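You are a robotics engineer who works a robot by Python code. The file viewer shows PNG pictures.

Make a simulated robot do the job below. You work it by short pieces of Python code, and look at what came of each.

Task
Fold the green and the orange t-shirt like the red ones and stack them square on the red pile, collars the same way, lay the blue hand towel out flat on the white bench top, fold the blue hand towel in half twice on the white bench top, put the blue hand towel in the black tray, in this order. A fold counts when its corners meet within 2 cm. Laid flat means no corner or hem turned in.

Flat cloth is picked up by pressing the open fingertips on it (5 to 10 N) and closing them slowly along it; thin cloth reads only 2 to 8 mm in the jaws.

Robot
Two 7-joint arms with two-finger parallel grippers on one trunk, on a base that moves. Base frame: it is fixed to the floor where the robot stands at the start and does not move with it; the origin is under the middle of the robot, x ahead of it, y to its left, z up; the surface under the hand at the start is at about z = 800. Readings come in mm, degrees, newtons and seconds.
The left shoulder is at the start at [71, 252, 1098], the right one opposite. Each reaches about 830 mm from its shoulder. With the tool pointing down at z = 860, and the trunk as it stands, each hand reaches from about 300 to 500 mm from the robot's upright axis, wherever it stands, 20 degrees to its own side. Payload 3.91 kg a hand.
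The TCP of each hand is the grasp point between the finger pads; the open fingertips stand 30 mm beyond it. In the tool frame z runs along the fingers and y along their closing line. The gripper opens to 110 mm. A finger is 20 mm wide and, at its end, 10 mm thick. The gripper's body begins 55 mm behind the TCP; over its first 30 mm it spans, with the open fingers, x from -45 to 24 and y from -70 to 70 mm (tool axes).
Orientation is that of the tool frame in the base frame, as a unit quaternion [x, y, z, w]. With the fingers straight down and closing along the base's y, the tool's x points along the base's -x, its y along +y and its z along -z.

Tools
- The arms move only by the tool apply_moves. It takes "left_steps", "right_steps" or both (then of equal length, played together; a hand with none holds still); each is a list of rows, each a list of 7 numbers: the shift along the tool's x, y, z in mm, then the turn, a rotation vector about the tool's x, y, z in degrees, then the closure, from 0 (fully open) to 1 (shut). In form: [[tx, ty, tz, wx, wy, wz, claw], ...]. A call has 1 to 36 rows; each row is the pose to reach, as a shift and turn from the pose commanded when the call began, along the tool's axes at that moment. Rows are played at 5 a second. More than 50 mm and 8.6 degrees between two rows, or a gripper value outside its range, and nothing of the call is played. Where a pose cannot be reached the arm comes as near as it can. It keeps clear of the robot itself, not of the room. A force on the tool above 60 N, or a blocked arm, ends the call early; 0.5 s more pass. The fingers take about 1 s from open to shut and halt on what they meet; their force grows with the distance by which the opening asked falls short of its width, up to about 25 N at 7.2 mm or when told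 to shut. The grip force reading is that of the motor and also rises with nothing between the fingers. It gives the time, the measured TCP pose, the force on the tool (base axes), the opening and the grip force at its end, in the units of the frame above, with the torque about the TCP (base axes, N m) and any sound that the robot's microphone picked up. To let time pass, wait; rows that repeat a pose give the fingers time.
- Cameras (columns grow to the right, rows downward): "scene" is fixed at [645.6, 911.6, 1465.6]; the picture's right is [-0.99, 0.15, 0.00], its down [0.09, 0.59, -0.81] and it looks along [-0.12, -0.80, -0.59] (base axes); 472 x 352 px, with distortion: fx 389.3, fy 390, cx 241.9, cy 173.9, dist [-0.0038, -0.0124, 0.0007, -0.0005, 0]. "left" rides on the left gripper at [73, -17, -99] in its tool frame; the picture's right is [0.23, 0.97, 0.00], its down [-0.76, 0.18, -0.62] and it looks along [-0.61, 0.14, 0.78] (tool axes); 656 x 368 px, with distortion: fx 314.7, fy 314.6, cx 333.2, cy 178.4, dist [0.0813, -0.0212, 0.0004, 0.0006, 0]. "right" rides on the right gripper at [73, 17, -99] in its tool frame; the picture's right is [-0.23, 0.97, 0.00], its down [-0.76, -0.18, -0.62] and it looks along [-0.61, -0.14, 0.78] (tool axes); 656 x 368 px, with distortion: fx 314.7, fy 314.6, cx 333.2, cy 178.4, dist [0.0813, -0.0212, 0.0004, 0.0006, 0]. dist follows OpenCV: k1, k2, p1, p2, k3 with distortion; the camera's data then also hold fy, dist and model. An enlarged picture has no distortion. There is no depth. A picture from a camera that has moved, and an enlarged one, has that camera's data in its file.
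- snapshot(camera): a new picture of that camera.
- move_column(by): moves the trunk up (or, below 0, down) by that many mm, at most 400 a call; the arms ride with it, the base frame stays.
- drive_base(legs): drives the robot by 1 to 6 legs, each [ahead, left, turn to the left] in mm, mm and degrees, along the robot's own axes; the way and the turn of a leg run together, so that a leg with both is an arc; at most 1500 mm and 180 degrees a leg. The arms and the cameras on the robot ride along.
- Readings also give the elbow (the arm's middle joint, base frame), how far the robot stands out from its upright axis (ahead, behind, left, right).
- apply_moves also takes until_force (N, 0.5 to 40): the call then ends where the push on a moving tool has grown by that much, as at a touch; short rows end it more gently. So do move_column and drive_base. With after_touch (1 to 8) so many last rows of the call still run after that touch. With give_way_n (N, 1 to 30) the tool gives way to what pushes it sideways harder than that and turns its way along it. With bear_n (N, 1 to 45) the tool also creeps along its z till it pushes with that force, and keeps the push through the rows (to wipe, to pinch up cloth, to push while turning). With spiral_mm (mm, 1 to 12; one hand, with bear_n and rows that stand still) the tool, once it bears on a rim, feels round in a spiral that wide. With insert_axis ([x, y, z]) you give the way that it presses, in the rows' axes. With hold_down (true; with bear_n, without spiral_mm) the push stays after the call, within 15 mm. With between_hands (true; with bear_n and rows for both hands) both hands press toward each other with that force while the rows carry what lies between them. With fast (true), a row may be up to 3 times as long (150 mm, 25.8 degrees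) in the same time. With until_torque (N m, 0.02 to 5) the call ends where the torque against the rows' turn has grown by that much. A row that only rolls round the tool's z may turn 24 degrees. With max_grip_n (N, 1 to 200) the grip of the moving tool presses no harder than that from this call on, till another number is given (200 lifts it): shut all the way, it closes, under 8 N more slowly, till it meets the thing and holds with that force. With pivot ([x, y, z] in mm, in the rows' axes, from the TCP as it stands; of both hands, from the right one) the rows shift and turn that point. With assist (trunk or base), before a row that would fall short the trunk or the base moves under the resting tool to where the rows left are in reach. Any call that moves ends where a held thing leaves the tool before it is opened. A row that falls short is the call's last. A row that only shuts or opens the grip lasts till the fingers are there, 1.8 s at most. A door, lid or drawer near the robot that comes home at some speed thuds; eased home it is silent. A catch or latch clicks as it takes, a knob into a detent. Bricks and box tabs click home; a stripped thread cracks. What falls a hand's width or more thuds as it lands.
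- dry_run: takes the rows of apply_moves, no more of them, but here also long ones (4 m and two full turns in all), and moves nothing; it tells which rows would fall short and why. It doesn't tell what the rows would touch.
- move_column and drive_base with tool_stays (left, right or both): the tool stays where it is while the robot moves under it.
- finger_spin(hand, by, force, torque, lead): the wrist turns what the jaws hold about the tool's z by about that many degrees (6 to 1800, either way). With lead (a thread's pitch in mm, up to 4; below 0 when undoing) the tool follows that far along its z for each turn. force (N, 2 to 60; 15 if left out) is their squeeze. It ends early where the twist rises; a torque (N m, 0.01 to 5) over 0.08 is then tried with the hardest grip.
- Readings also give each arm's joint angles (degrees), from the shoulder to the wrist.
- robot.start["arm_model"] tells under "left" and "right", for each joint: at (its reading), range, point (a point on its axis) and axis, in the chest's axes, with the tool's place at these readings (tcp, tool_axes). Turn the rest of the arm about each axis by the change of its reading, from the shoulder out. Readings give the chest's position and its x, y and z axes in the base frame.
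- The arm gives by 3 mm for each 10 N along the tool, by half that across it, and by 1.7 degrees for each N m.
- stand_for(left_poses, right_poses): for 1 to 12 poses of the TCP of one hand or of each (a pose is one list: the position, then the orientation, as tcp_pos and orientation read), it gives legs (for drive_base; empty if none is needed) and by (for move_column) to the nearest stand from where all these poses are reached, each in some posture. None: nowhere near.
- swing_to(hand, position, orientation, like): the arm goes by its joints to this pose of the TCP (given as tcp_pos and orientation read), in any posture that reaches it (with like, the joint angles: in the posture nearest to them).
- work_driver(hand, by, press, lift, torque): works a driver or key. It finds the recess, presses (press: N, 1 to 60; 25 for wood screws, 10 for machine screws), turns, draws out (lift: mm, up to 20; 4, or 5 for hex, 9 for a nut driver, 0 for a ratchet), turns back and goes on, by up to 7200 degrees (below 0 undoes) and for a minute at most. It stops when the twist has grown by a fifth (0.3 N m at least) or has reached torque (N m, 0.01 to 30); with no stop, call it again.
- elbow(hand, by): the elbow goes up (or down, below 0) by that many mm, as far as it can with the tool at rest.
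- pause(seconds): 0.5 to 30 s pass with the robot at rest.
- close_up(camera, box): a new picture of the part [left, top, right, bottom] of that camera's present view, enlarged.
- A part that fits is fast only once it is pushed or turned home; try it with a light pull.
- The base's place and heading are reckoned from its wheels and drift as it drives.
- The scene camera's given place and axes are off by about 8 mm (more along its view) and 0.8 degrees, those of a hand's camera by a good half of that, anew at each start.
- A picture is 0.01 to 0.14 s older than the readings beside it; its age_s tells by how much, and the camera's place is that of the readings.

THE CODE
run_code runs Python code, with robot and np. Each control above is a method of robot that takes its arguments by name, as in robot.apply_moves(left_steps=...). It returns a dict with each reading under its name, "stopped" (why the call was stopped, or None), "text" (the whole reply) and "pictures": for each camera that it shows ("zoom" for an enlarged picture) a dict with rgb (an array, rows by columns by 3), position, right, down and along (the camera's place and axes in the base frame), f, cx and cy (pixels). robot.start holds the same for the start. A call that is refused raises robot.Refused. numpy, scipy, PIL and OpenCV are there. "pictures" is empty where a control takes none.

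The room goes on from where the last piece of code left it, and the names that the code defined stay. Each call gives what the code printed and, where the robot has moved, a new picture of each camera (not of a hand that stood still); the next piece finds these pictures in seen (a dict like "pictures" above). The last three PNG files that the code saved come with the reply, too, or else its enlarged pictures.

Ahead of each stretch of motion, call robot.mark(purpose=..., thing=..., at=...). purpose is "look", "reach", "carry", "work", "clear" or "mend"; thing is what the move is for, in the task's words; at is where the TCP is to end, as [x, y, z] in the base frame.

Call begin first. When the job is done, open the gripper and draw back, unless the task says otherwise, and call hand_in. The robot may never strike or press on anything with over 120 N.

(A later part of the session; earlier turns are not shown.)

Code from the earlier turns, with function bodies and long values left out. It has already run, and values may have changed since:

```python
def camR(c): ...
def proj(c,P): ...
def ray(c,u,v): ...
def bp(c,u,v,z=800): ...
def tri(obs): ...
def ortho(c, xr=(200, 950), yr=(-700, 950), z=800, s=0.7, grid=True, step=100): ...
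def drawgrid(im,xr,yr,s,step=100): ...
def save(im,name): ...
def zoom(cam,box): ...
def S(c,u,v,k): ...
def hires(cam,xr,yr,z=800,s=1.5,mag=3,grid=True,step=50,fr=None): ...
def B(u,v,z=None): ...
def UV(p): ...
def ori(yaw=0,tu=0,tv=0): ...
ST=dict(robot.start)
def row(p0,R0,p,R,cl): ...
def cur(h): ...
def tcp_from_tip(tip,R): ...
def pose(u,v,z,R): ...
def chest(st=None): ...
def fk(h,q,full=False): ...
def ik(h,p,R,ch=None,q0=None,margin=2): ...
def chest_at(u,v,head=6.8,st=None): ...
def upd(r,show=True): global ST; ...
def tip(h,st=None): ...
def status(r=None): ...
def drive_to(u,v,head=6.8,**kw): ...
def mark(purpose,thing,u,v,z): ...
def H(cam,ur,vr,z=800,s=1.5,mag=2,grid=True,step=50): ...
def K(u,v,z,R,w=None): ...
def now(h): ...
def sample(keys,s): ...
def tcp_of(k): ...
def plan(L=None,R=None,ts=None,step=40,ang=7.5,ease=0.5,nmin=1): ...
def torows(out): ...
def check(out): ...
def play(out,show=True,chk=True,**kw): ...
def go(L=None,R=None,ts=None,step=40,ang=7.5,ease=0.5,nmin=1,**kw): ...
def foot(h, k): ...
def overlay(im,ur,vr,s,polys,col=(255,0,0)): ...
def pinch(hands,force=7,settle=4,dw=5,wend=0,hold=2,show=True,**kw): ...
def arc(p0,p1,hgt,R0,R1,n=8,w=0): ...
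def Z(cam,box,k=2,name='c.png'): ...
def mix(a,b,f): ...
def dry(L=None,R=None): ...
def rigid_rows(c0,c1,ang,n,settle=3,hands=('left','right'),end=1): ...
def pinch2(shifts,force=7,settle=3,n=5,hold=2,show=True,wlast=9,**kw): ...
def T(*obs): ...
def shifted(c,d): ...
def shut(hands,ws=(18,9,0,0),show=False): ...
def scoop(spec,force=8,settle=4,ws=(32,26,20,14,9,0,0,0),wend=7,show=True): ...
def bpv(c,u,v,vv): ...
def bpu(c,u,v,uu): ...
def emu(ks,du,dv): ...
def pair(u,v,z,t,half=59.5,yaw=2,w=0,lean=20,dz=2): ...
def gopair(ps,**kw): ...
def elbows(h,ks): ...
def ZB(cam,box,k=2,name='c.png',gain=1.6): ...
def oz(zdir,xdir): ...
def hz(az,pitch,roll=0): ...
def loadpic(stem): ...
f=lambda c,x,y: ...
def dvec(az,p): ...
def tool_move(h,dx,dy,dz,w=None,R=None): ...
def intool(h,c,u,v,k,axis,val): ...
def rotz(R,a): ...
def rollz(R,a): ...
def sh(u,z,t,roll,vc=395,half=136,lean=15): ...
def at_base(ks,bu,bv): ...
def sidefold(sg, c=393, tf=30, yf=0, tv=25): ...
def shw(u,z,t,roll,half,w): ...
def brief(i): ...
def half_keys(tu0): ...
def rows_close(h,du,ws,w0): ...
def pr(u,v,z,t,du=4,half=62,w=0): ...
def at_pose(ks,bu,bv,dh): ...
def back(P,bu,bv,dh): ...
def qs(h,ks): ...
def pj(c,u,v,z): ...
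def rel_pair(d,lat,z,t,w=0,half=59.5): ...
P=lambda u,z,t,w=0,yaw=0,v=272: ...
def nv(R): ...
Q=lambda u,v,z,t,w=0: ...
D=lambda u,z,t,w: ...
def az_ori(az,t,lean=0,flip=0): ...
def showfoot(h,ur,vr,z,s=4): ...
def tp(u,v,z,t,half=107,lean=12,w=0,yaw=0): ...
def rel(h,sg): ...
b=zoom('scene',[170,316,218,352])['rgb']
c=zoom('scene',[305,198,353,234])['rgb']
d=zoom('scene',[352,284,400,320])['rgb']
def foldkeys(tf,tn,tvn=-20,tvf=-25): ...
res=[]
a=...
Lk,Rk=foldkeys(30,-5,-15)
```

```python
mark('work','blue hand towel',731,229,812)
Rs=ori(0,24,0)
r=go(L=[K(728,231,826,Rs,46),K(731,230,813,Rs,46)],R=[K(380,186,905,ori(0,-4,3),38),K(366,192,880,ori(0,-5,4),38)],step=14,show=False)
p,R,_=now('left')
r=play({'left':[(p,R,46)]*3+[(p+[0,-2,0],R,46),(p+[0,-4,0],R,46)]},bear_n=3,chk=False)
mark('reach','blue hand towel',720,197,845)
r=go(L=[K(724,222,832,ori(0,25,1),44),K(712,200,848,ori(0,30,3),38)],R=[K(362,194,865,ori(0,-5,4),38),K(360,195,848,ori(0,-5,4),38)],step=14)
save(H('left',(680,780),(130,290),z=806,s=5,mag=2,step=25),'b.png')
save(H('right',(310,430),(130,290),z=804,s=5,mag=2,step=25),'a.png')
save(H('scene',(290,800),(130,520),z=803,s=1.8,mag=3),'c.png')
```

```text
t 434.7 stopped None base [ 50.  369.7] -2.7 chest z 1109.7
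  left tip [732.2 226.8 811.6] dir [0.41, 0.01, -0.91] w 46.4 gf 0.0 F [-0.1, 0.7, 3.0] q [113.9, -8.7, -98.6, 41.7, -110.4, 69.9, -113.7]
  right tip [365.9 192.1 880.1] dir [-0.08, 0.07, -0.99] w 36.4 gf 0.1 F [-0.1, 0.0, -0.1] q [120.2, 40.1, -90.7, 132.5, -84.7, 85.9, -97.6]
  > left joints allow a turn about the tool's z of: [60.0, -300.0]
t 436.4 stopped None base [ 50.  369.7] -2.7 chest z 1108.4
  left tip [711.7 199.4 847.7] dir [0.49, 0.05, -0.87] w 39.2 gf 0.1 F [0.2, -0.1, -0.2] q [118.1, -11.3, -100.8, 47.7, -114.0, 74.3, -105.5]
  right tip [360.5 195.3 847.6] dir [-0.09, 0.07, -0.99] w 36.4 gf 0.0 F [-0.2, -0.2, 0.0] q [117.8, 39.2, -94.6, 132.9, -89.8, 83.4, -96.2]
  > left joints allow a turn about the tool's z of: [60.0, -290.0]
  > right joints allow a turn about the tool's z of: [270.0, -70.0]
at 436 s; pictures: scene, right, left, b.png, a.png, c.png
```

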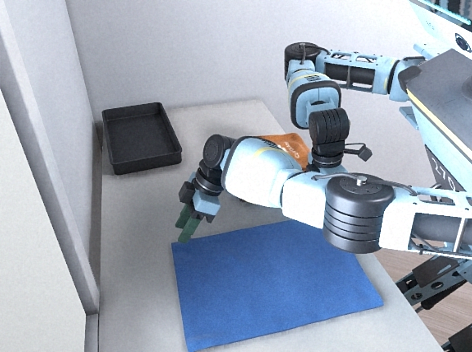

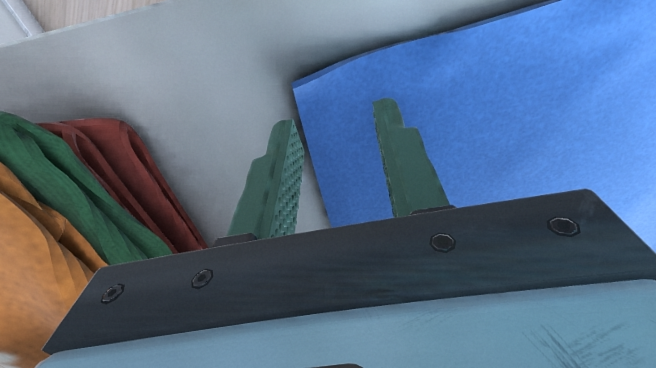

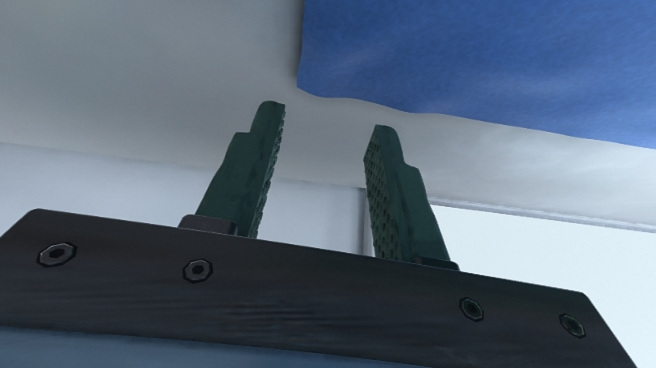

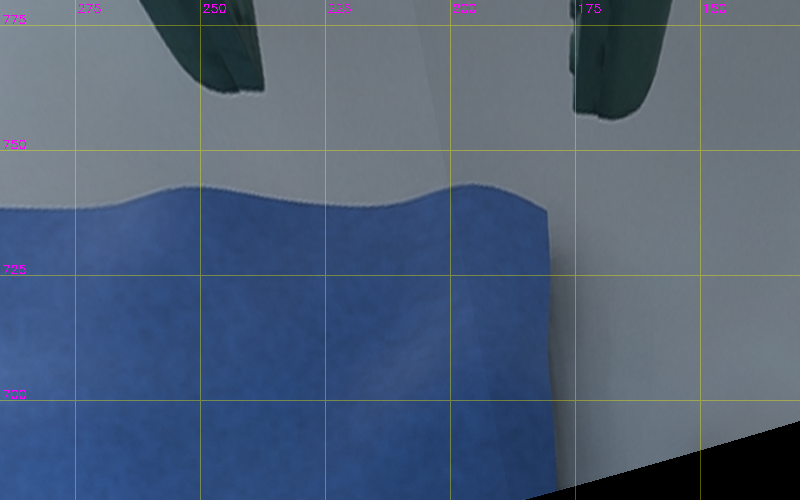

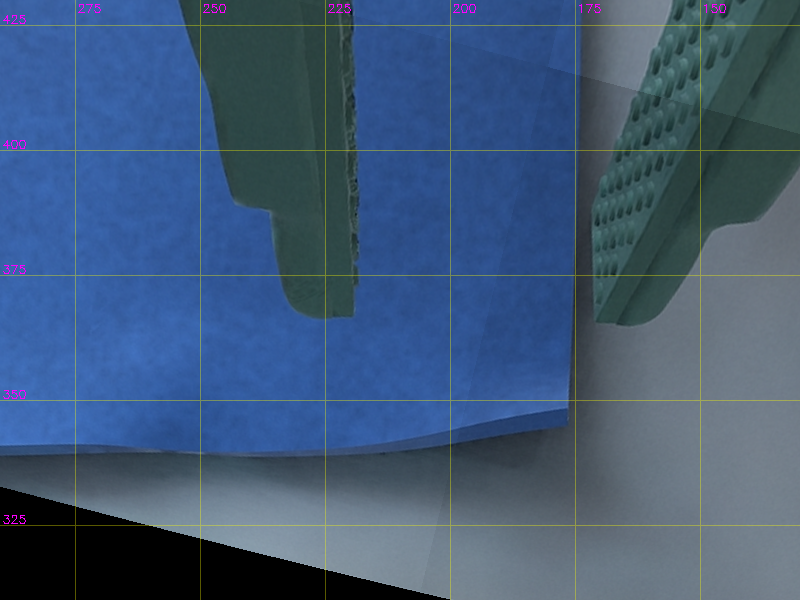

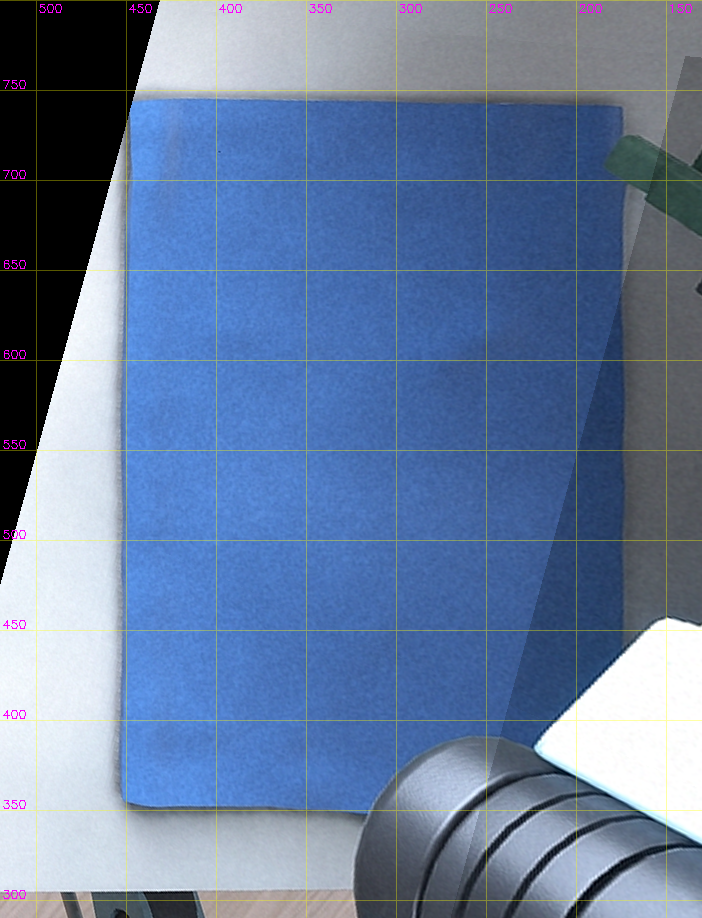

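```python
upd(robot.pause(seconds=1.0),False)
mark('reach','blue hand towel',724,212,809)
r=go(L=[K(721,197,816,ori(0,30,4),38)],R=[K(358,192.5,809,ori(0,-5,4),37)],step=14,show=False)
r=pinch2({'left':(0,15),'right':(0,15)},force=7,settle=4,n=5,wlast=10)
save(H('left',(680,780),(130,290),z=806,s=5,mag=2,step=25),'b.png')
save(H('right',(310,430),(130,290),z=804,s=5,mag=2,step=25),'a.png')
```

```text
t 441.3 stopped None base [ 49.9 369.7] -2.7 chest z 1108.7
  left tip [725.6 210.9 811.3] dir [0.5, 0.07, -0.86] w 5.6 gf 17.7 F [-0.2, -2.0, 7.6] q [114.3, -12.4, -103.0, 42.2, -115.5, 70.5, -107.3]
  right tip [357.4 207.8 803.4] dir [-0.08, 0.07, -0.99] w 3.6 gf 24.8 F [0.0, -1.6, 6.8] q [112.2, 36.6, -98.0, 131.3, -97.8, 81.1, -94.6]
  > left joints allow a turn about the tool's z of: [60.0, -290.0]
  > right joints allow a turn about the tool's z of: [270.0, -70.0]
at 441 s; pictures: scene, right, left, b.png, a.png
```

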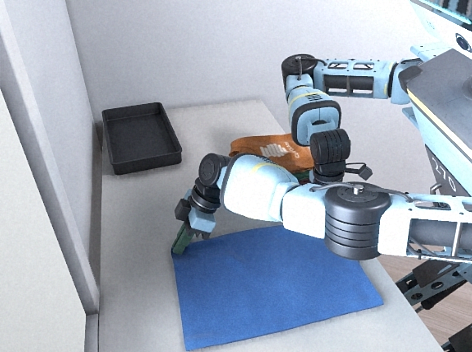

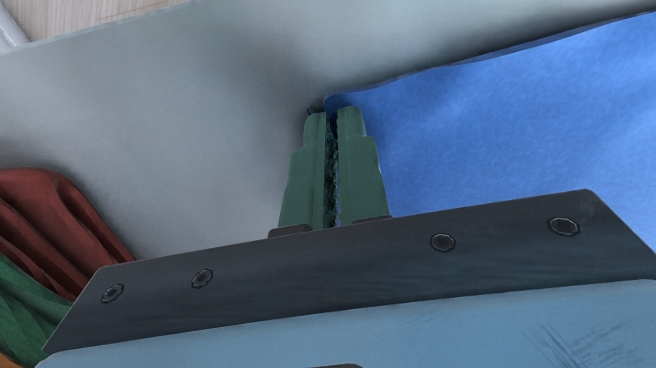

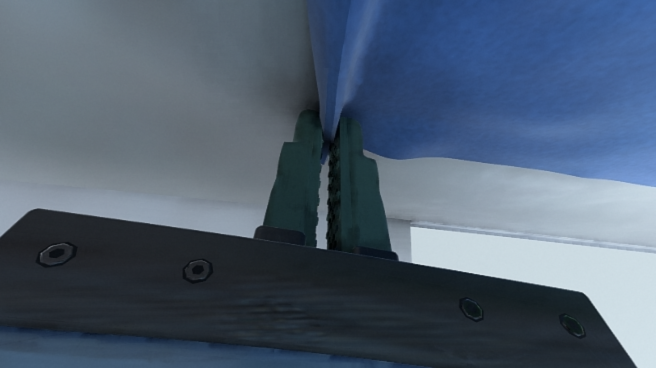

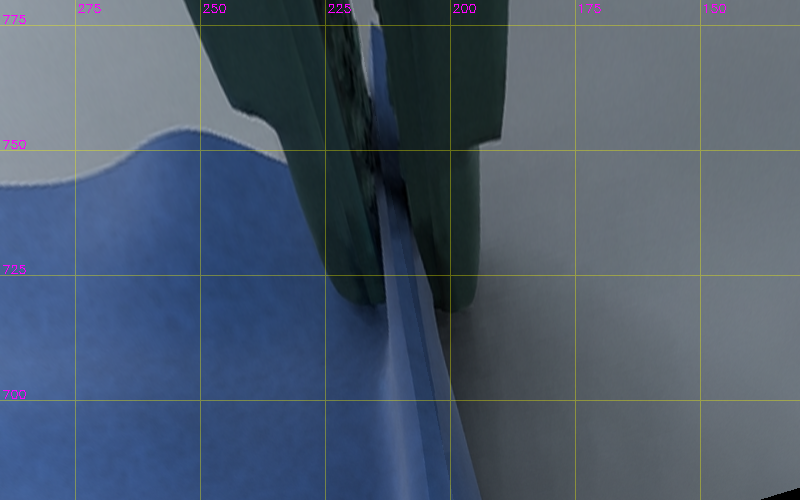

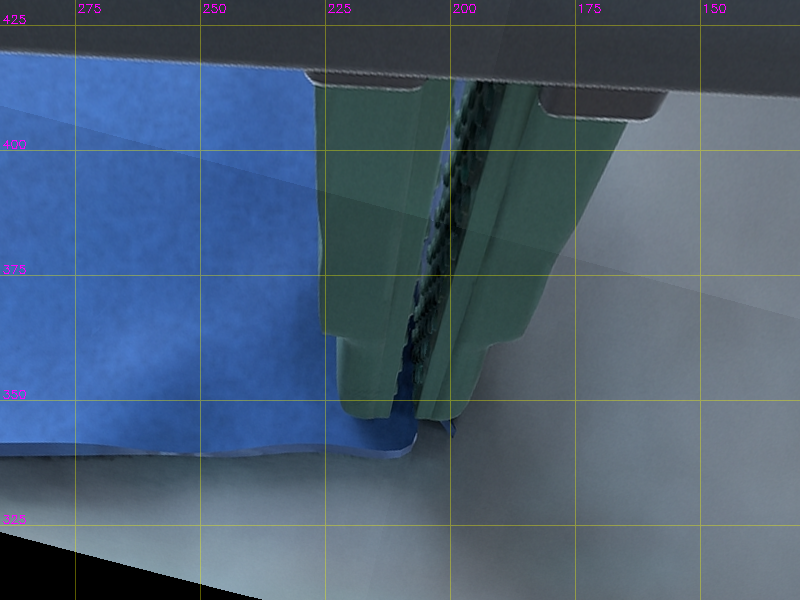

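```python
mark('work','blue hand towel',728,419,820)
path=[(-92,22,0.1),(-55,60,0.3),(-10,92,0.5),(20,92,0.6),(62,58,0.8),(88,30,0.95),(98,17,1.0)]
Lk=[K(725.6+3*f,318+x,811+h+2,ori(0,30,4-29*f),0) for x,h,f in path]
Rk=[K(357.5+4.5*f,315+x,803.5+h+2,ori(0,-5,4-19*f),0) for x,h,f in path]
r=go(L=Lk,R=Rk,step=18,ease=0.6)
save(H('left',(660,790),(290,490),z=808,s=4.5,mag=2,step=25),'b.png')
save(H('right',(310,440),(290,490),z=806,s=4.5,mag=2,step=25),'a.png')
save(H('scene',(290,800),(130,520),z=803,s=1.8,mag=3),'c.png')
```

```text
t 446.4 stopped None base [ 49.9 369.7] -2.7 chest z 1109.1
  left tip [728.7 418.1 825.9] dir [0.48, -0.4, -0.78] w 4.4 gf 15.7 F [-0.4, -0.4, 0.2] q [111.2, 41.9, -95.1, 93.5, -116.7, 44.7, -108.2]
  right tip [362.  413.  819.7] dir [-0.09, -0.26, -0.96] w 3.2 gf 24.6 F [0.2, -0.1, 0.0] q [117.7, -14.3, -100.0, 95.1, -85.0, 94.5, -80.3]
  > left joints allow a turn about the tool's z of: [90.0, -330.0]
  > right joints allow a turn about the tool's z of: [70.0, -90.0]
at 446 s; pictures: scene, right, left, b.png, a.png, c.png
```

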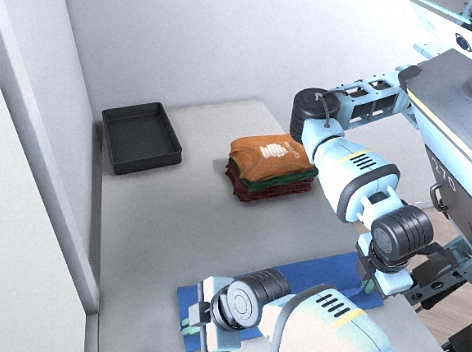

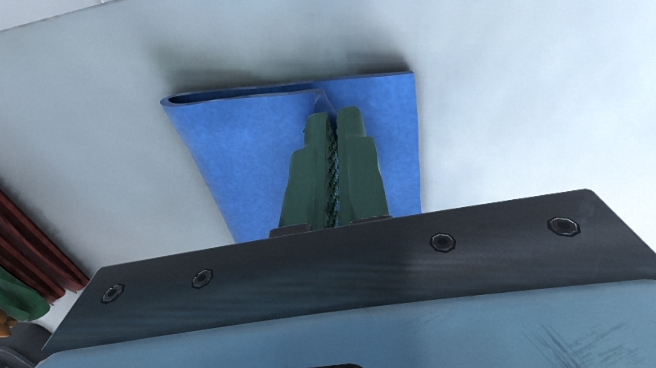

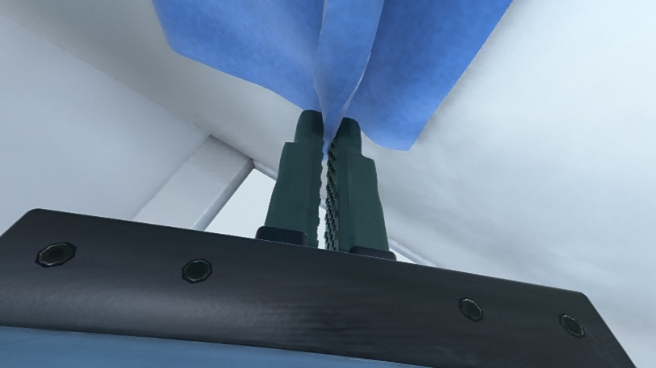

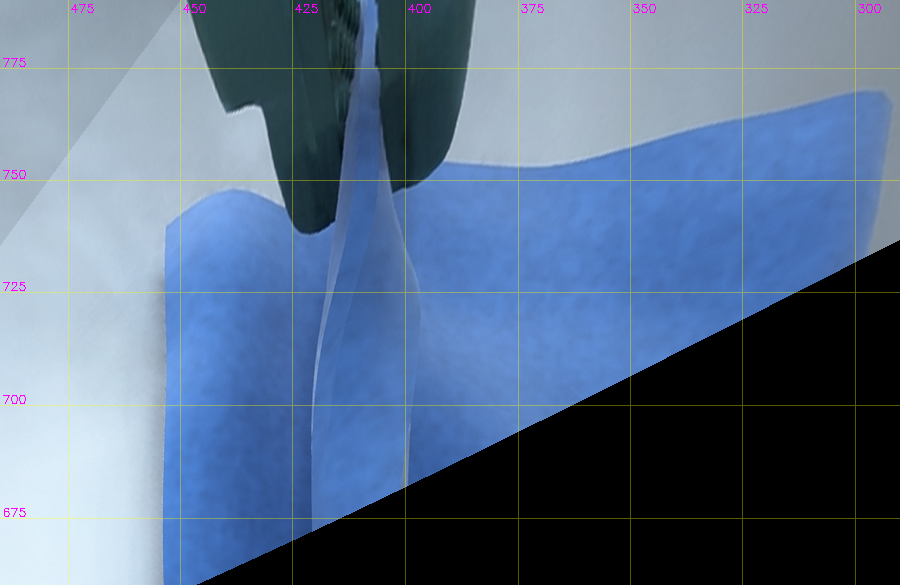

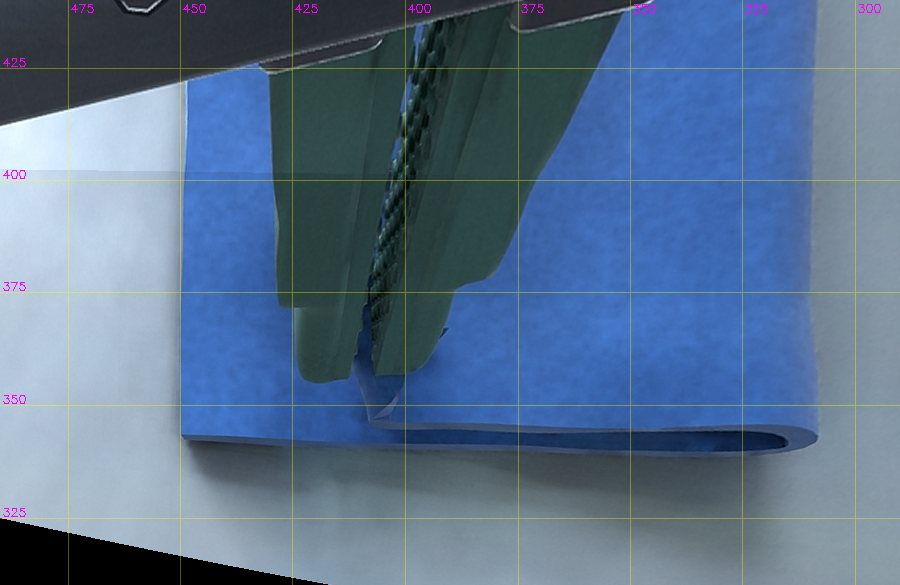

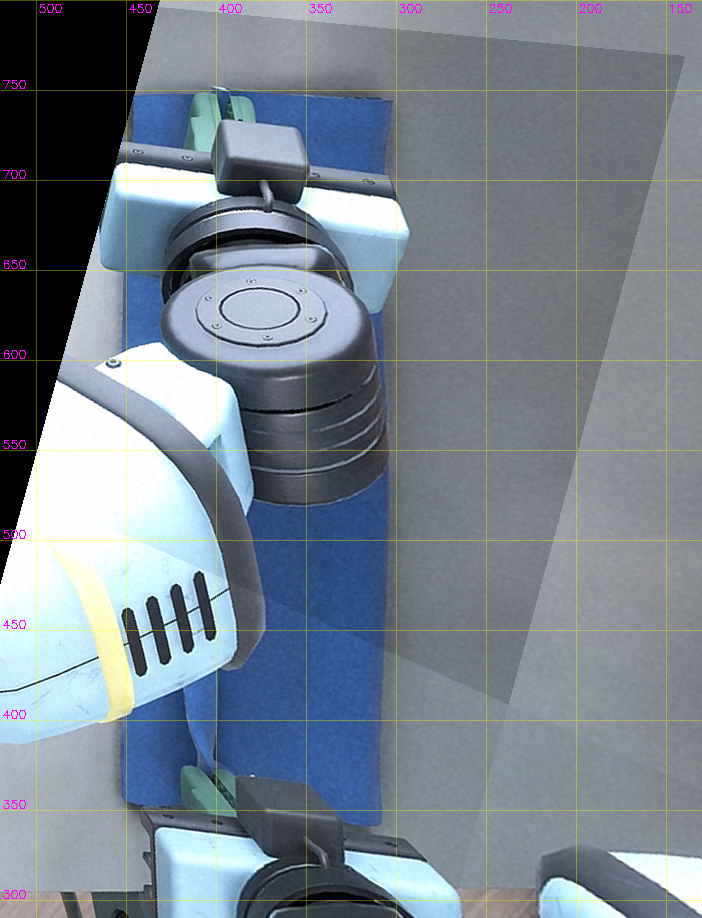

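```python
RL=ori(0,30,-25); RR=ori(0,-5,-15)
seq=[(1,-4,0),(2,-7,0),(2,-5,16),(2,-1.5,32),(2,1.5,46),(2,3,46),(5,12,46),(9,26,44),(12,42,40)]
Lk=[K(728.5,418+dv,827+dz,RL,w) for dv,dz,w in seq]
Rk=[K(362,413+dv*(1 if dv<3 else 0.5),819+dz*(1 if dz>5 else 1.1)-(0 if w<10 else 1.5),RR,w) for dv,dz,w in seq]
mark('clear','blue hand towel',728,430,869)
r=play({'left':Lk,'right':Rk})
save(H('left',(660,790),(290,490),z=812,s=4.5,mag=2,step=25),'b.png')
save(H('right',(310,440),(290,490),z=808,s=4.5,mag=2,step=25),'a.png')
save(H('scene',(290,800),(230,520),z=806,s=1.8,mag=3),'c.png')
```

```text
t 448.7 stopped None base [ 49.9 369.7] -2.7 chest z 1108.1
  left tip [728.7 430.1 868.9] dir [0.49, -0.4, -0.78] w 40.0 gf 0.2 F [0.1, -0.1, 0.1] q [115.1, 44.7, -93.2, 96.5, -112.7, 48.3, -110.4]
  right tip [362.2 419.  859.5] dir [-0.09, -0.25, -0.96] w 40.4 gf 0.1 F [0.0, -0.1, -0.1] q [120.3, -14.7, -94.8, 95.3, -82.5, 98.7, -79.0]
  > left joints allow a turn about the tool's z of: [70.0, -330.0]
  > right joints allow a turn about the tool's z of: [0.0, -90.0]
at 449 s; pictures: scene, right, left, b.png, a.png, c.png
```

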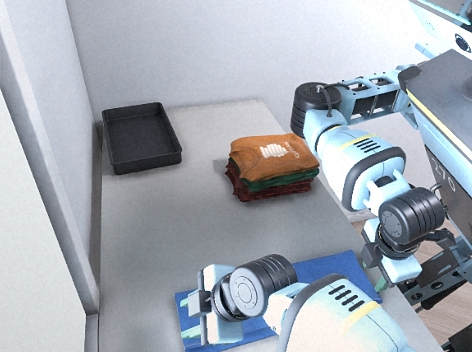

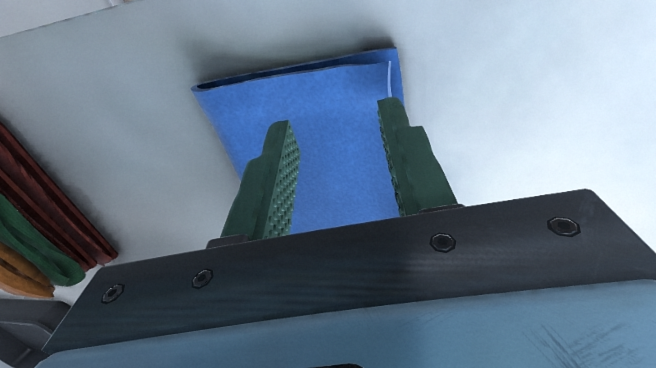

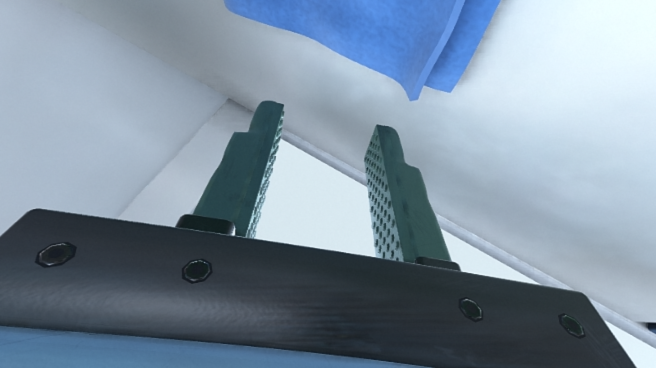

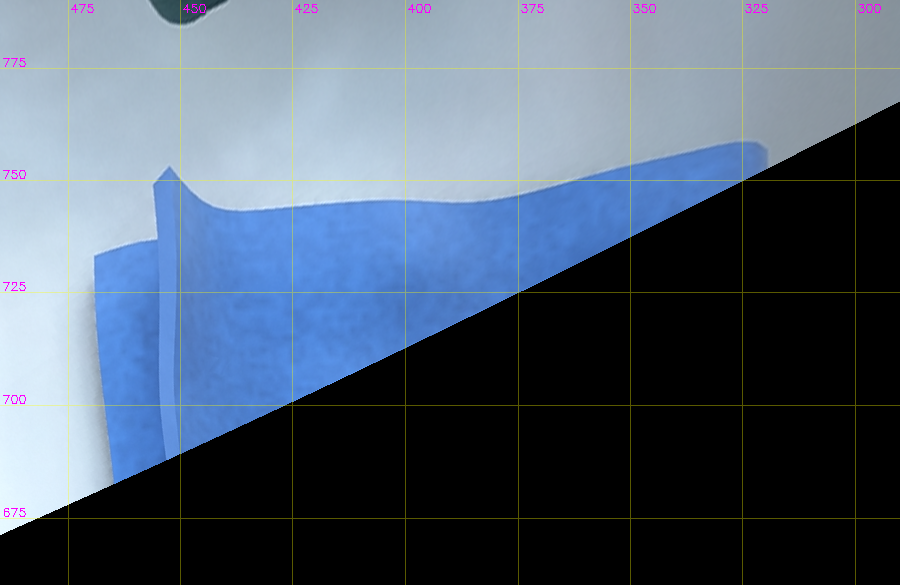

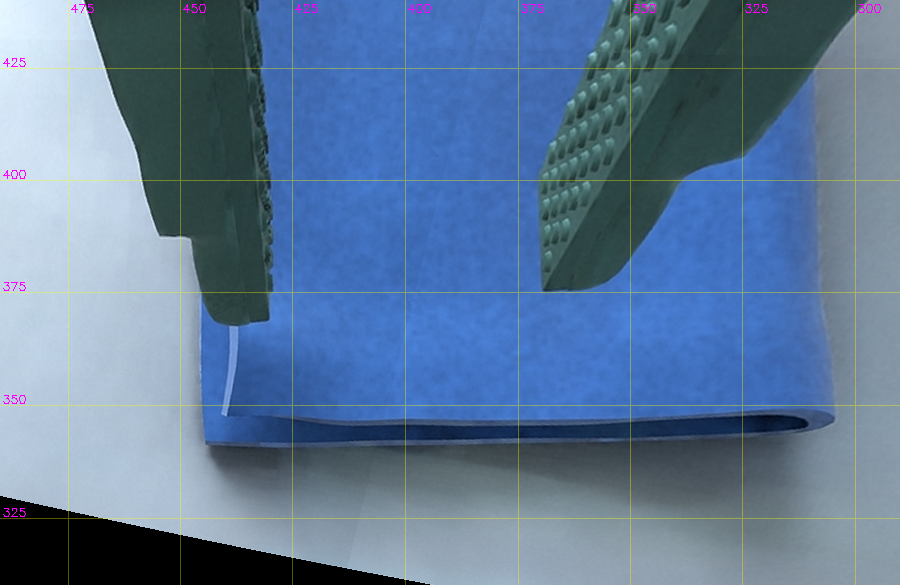

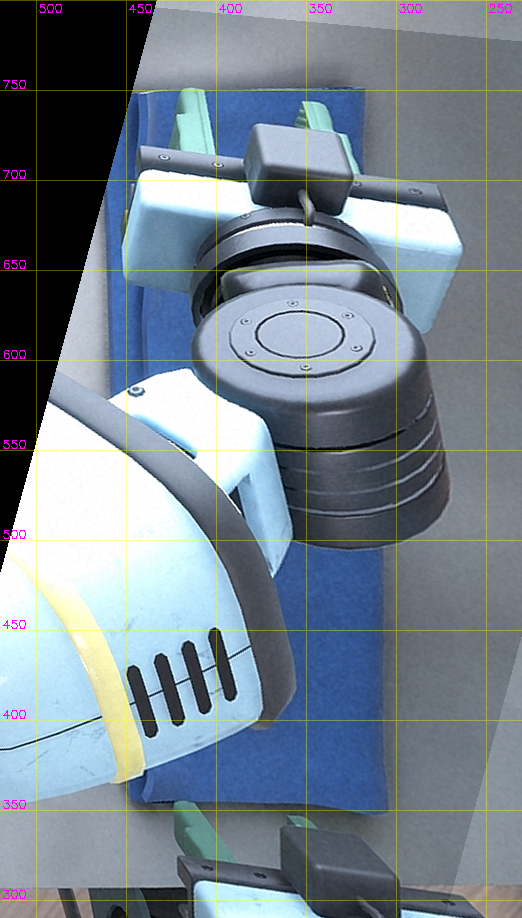

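```python
mark('work','blue hand towel',734,435,821)
RL2=ori(0,26,-12); RR2=ori(0,-5,-10)
r=go(L=[K(733,428,846,RL2,40),K(734,433,830,RL2,40),K(734,436,821,RL2,40),K(734,436,820.5,RL2,40)],
     R=[K(358,412,836,RR2,40),K(356,414,821,RR2,40),K(356,416,813.5,RR2,40),K(356,416,813,RR2,40)],ts=[0,2,3.5,5,6.5],step=9,show=False)
status()
mark('clear','blue hand towel',725,436,865)
r=go(L=[K(734,436,835,RL2,40),K(722,436,868,ori(0,22,-8),40)],R=[K(356,416,828,RR2,40),K(366,405,865,ori(0,-4,-6),40)],step=18)
save(H('left',(660,790),(290,490),z=812,s=4.5,mag=2,step=25),'b.png')
save(H('right',(310,440),(290,490),z=808,s=4.5,mag=2,step=25),'a.png')
```

```text
t 451.0 stopped None base [ 49.9 369.7] -2.7 chest z 1108.9
  left tip [733.8 435.7 821. ] dir [0.44, -0.21, -0.88] w 40.0 gf 0.0 F [0.3, -0.1, 0.6] q [115.7, 37.0, -98.5, 88.9, -113.5, 56.8, -110.1]
  right tip [355.8 416.3 813.7] dir [-0.09, -0.18, -0.98] w 40.4 gf 0.1 F [0.0, -0.3, 0.2] q [115.4, -11.7, -98.8, 99.1, -88.5, 91.9, -78.4]
  > left joints allow a turn about the tool's z of: [70.0, -320.0]
  > right joints allow a turn about the tool's z of: [250.0, -90.0]
t 452.4 stopped None base [ 49.9 369.7] -2.7 chest z 1108.9
  left tip [722.3 435.8 868.1] dir [0.38, -0.13, -0.92] w 40.0 gf 0.1 F [0.3, 0.1, 0.0] q [121.2, 35.3, -97.0, 89.0, -106.1, 67.3, -112.2]
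  right tip [366.6 404.9 865.1] dir [-0.07, -0.1, -0.99] w 40.4 gf 0.0 F [-0.4, 0.2, -0.1] q [119.4, -6.4, -92.3, 104.6, -86.1, 93.0, -78.9]
  > left joints allow a turn about the tool's z of: [60.0, -320.0]
  > right joints allow a turn about the tool's z of: [250.0, -90.0]
at 452 s; pictures: scene, right, left, b.png, a.png
```

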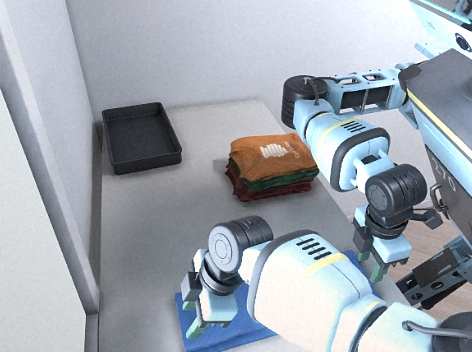

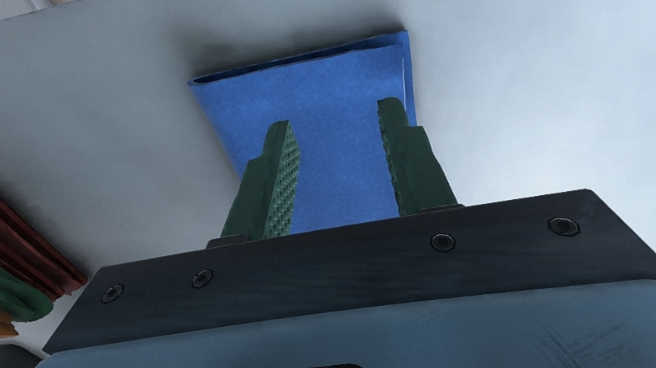

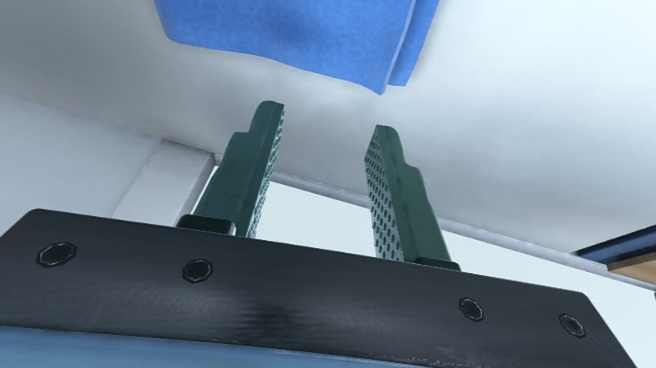

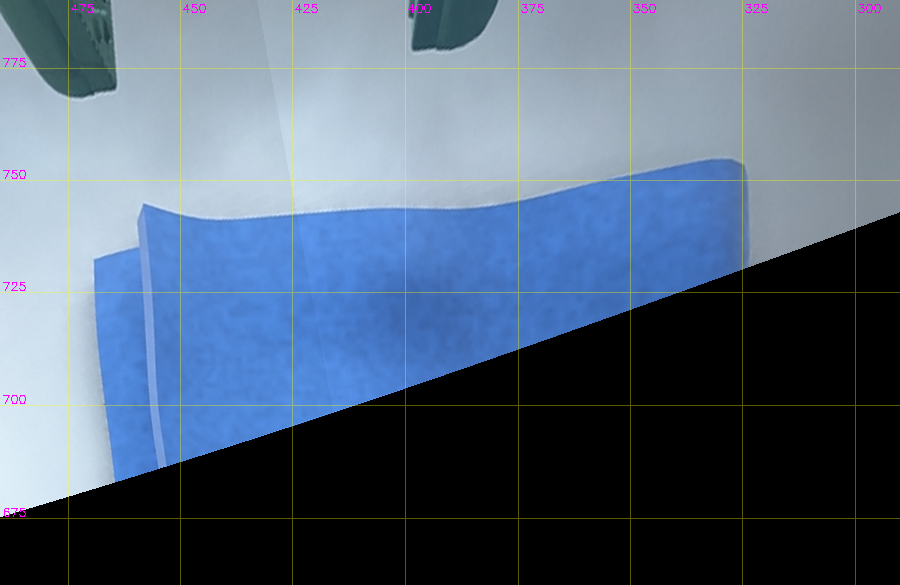

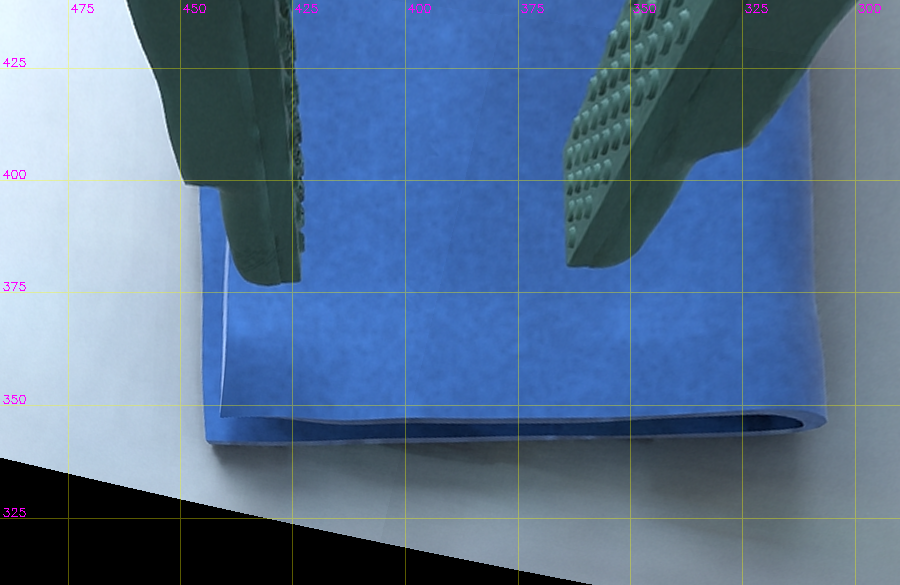

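```python
AX=3.0
def lo(t,yaw=90): return rotz(ori(yaw,t,0),AX)
Lh=K(716,393,880,lo(-3),44); Rh=K(430,120,1010,ori(0,0,0),44)
tst=[Lh,K(724,394,806,lo(-7),44),K(708,393,806,lo(-20),0),K(690,392,850,lo(-5),0),K(610,388,925,lo(10),0)]
print(qs('left',at_pose(tst,105,290,0)))
tst2=[K(470,381,925,lo(10),0),K(384,377,825,lo(25),0),K(350,375,830,lo(10),20)]
for bu in (-35,-60): print(qs('left',at_pose(tst2,bu,290,0)),dry(at_pose(tst2,bu,290,0))[:100])
mark('reach','blue hand towel',716,393,880)
Lc=at_pose([Lh],105,290,0)[0]; Rc=at_pose([Rh],105,290,0)[0]
r=go(L=[K(700,410,890,ori(35,12,-3),42),Lc],R=[K(365,300,950,ori(0,-2,-2),42),Rc],ang=8.2,show=False)
if r: r=drive_to(105,290,6.8)
save(H('left',(640,800),(300,500),z=810,s=4.5,mag=2,step=25),'b.png')
save(H('scene',(290,800),(230,520),z=806,s=1.8,mag=3),'c.png')
```

```text
[[121.  16. -93.  66. -85.  90. -38.]
 [114.  12. -94.  54. -86.  87. -45.]
 [113.   3. -95.  34. -78.  98. -56.]
 [117.  19. -91.  72. -88.  90. -34.]
 [121.  29. -84. 108. -97.  94. -10.]]
[[ 123.   28.  -86.  107.  -96.   93.   -9.]
 [ 111.   29.  -97.  132. -127.   94.   17.]
 [ 113.   30.  -93.  130. -109.   91.   13.]] left hand would fall short: row 2, 3 (row 2: the arm would meet the other arm; short by 97.0 mm and 
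[[ 120.   27.  -83.  101.  -98.   94.  -13.]
 [ 109.   30.  -94.  128. -128.   94.   11.]
 [ 110.   30.  -90.  125. -110.   92.    8.]] left hand would fall short: row 2, 3 (row 2: the arm would meet the other arm; short by 74.0 mm and 
leg [ 61.5 -74.9   9.5]
t 457.5 stopped None base [101.2 290.1] 6.5 chest z 1108.5
  left tip [716.2 392.5 879.1] dir [-0.05, 0.0, -1.0] w 43.2 gf 0.1 F [0.3, -0.5, 0.0] q [121.2, 16.4, -92.4, 65.7, -85.7, 90.7, -38.0]
  right tip [ 428.   119.6 1009.6] dir [-0.0, -0.0, -1.0] w 43.2 gf 0.1 F [-0.1, -0.1, -0.1] q [129.6, 45.0, -71.0, 136.0, -66.0, 102.7, -84.9]
at 457 s; pictures: scene, right, left, b.png, c.png
```

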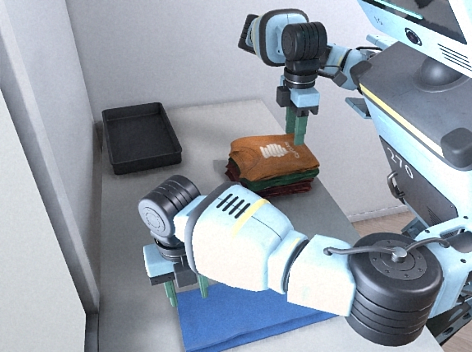

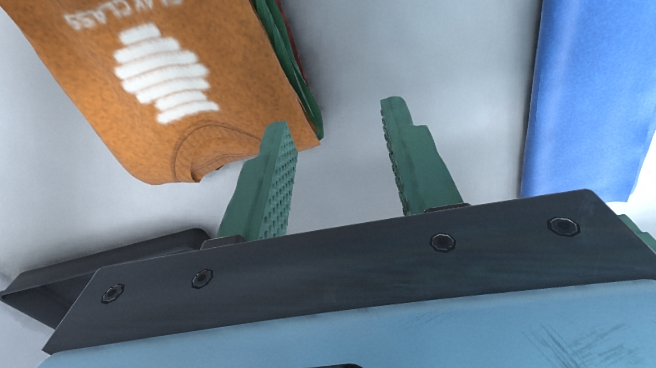

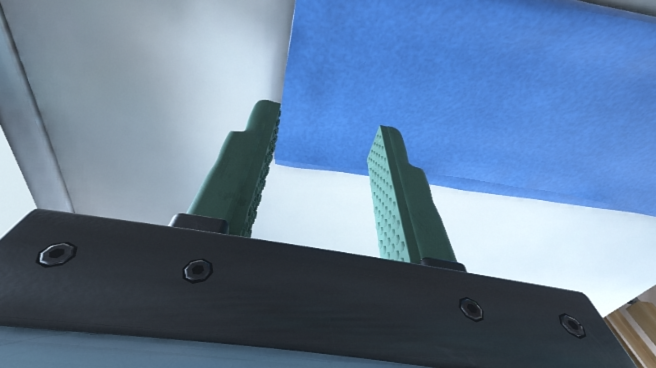

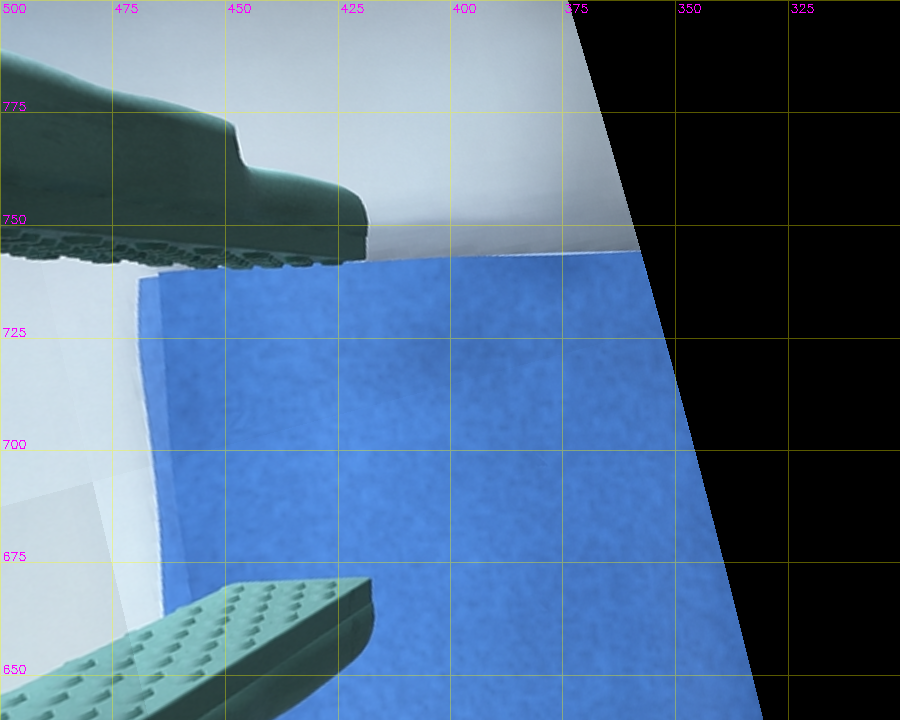

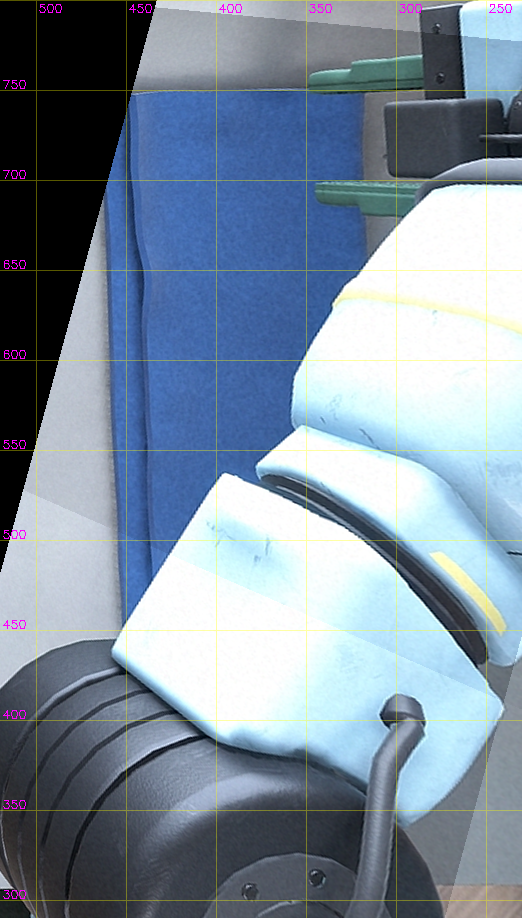

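```python
mark('reach','blue hand towel',708,396,808)
r=go(L=[K(721,396,835,lo(-6),44),K(724.3,397,814.5,lo(-7),44)],step=20,show=False); status()
def scoop1(h,Rf,t0,t1,side,force,ws,wend,settle=4):
    p,R,w0=now(h); Pin=p-side*nv(R)*w0/2; ks=[(p,R,w0)]*settle
    for w in ws:
        we=max(w,wend); f=(w0-we)/(w0-wend); Rn=Rf(t0+(t1-t0)*f**1.5); ks.append((Pin+side*nv(Rn)*we/2,Rn,w))
    return play({h:ks},bear_n=force,chk=False)
r=scoop1('left',lo,-7,-18,1,8,(38,32,26,20,15,10,0,0,0),9)
zs=Z('scene',[150,270,240,345],k=2,name='c.png')
zl=Z('left',[250,20,420,200],k=1.5,name='a.png')
```

```text
t 458.7 stopped None base [101.3 289.8] 6.5 chest z 1108.5
  left tip [723.8 397.6 814.9] dir [-0.12, -0.0, -0.99] w 43.2 gf 0.2 F [0.1, 0.1, 0.4] q [115.1, 12.7, -93.8, 55.5, -86.3, 88.3, -44.0]
  right tip [ 427.8  119.9 1009.9] dir [-0.0, -0.0, -1.0] w 43.2 gf 0.0 F [-0.4, -0.1, -0.2] q [129.6, 45.0, -71.0, 136.0, -66.0, 102.7, -84.9]
  > left joints allow a turn about the tool's z of: [120.0, -220.0]
t 461.4 stopped None base [101.3 289.8] 6.5 chest z 1108.6
  left tip [706.2 396.5 809.3] dir [-0.31, -0.02, -0.95] w 9.2 gf 24.8 F [1.9, 1.8, 8.7] q [113.0, 6.9, -92.4, 41.3, -80.6, 97.1, -52.0]
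  right tip [ 427.4  119.8 1010. ] dir [-0.0, -0.0, -1.0] w 43.2 gf 0.2 F [-0.4, 0.1, -0.1] q [129.6, 45.0, -71.0, 136.0, -66.0, 102.7, -84.9]
  > left joints allow a turn about the tool's z of: [120.0, -220.0]
at 461 s; pictures: scene, left, c.png, a.png
```

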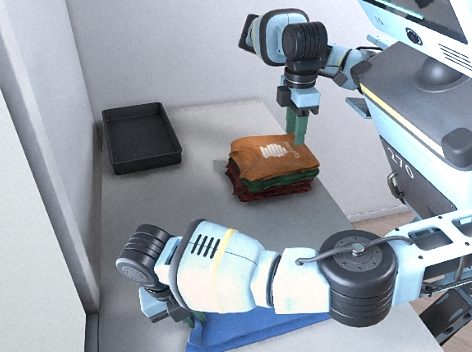

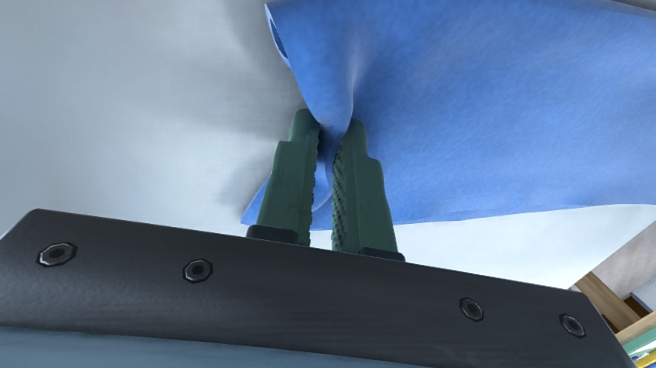

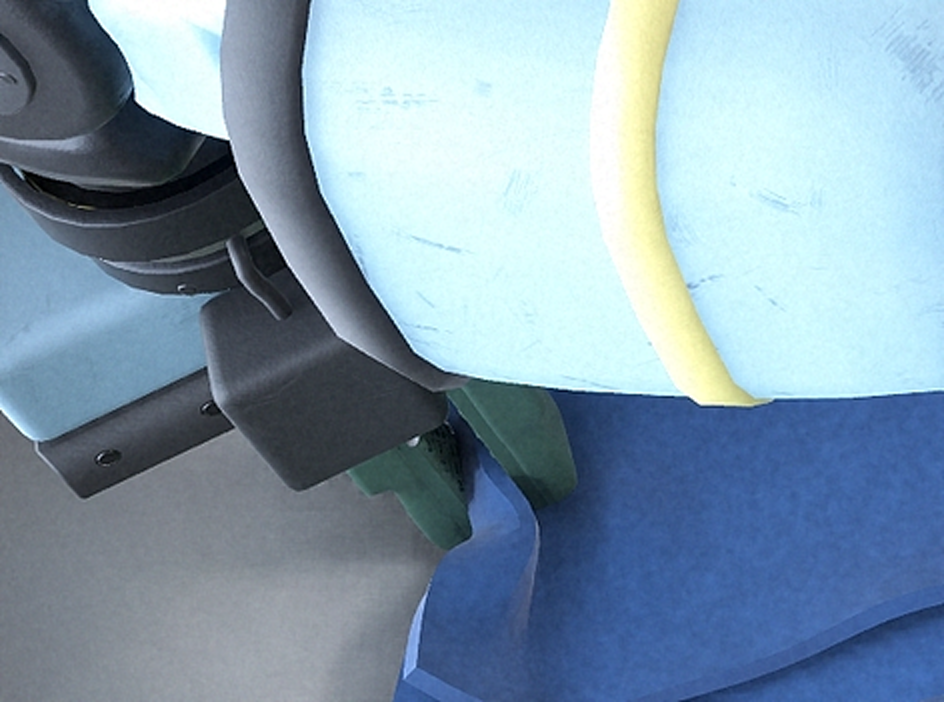

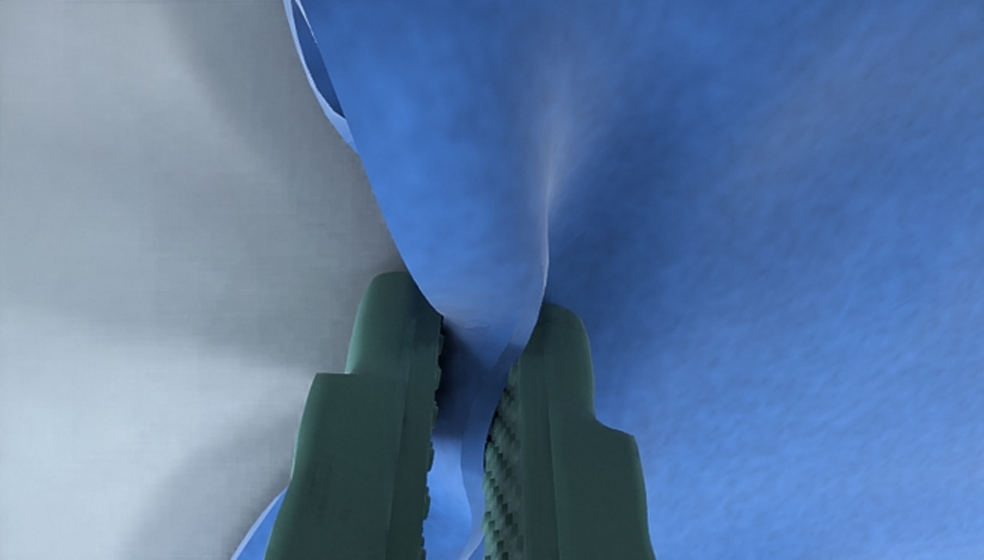

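```python
mark('work','blue hand towel',614,391,925)
r=go(L=[K(697,396,830,lo(-12),0),K(658,394,875,lo(0),0),K(614,391.5,925,lo(10),0)],step=20,ease=0.7)
zs=Z('scene',[160,230,330,352],k=2,name='c.png')
zl=Z('left',[200,0,480,260],k=1.5,name='a.png')
```

```text
t 464.2 stopped None base [101.3 289.8] 6.5 chest z 1108.5
  left tip [612.4 391.  921.8] dir [0.17, 0.01, -0.98] w 8.0 gf 23.0 F [0.0, -0.1, -0.2] q [126.0, 30.1, -90.5, 107.4, -94.2, 89.4, -9.8]
  right tip [ 427.8  119.7 1009.9] dir [-0.0, -0.0, -1.0] w 43.2 gf 0.1 F [-0.3, -0.1, -0.2] q [129.6, 45.0, -70.9, 136.0, -66.0, 102.7, -84.9]
  > left joints allow a turn about the tool's z of: [160.0, -180.0]
at 464 s; pictures: scene, left, c.png, a.png
```

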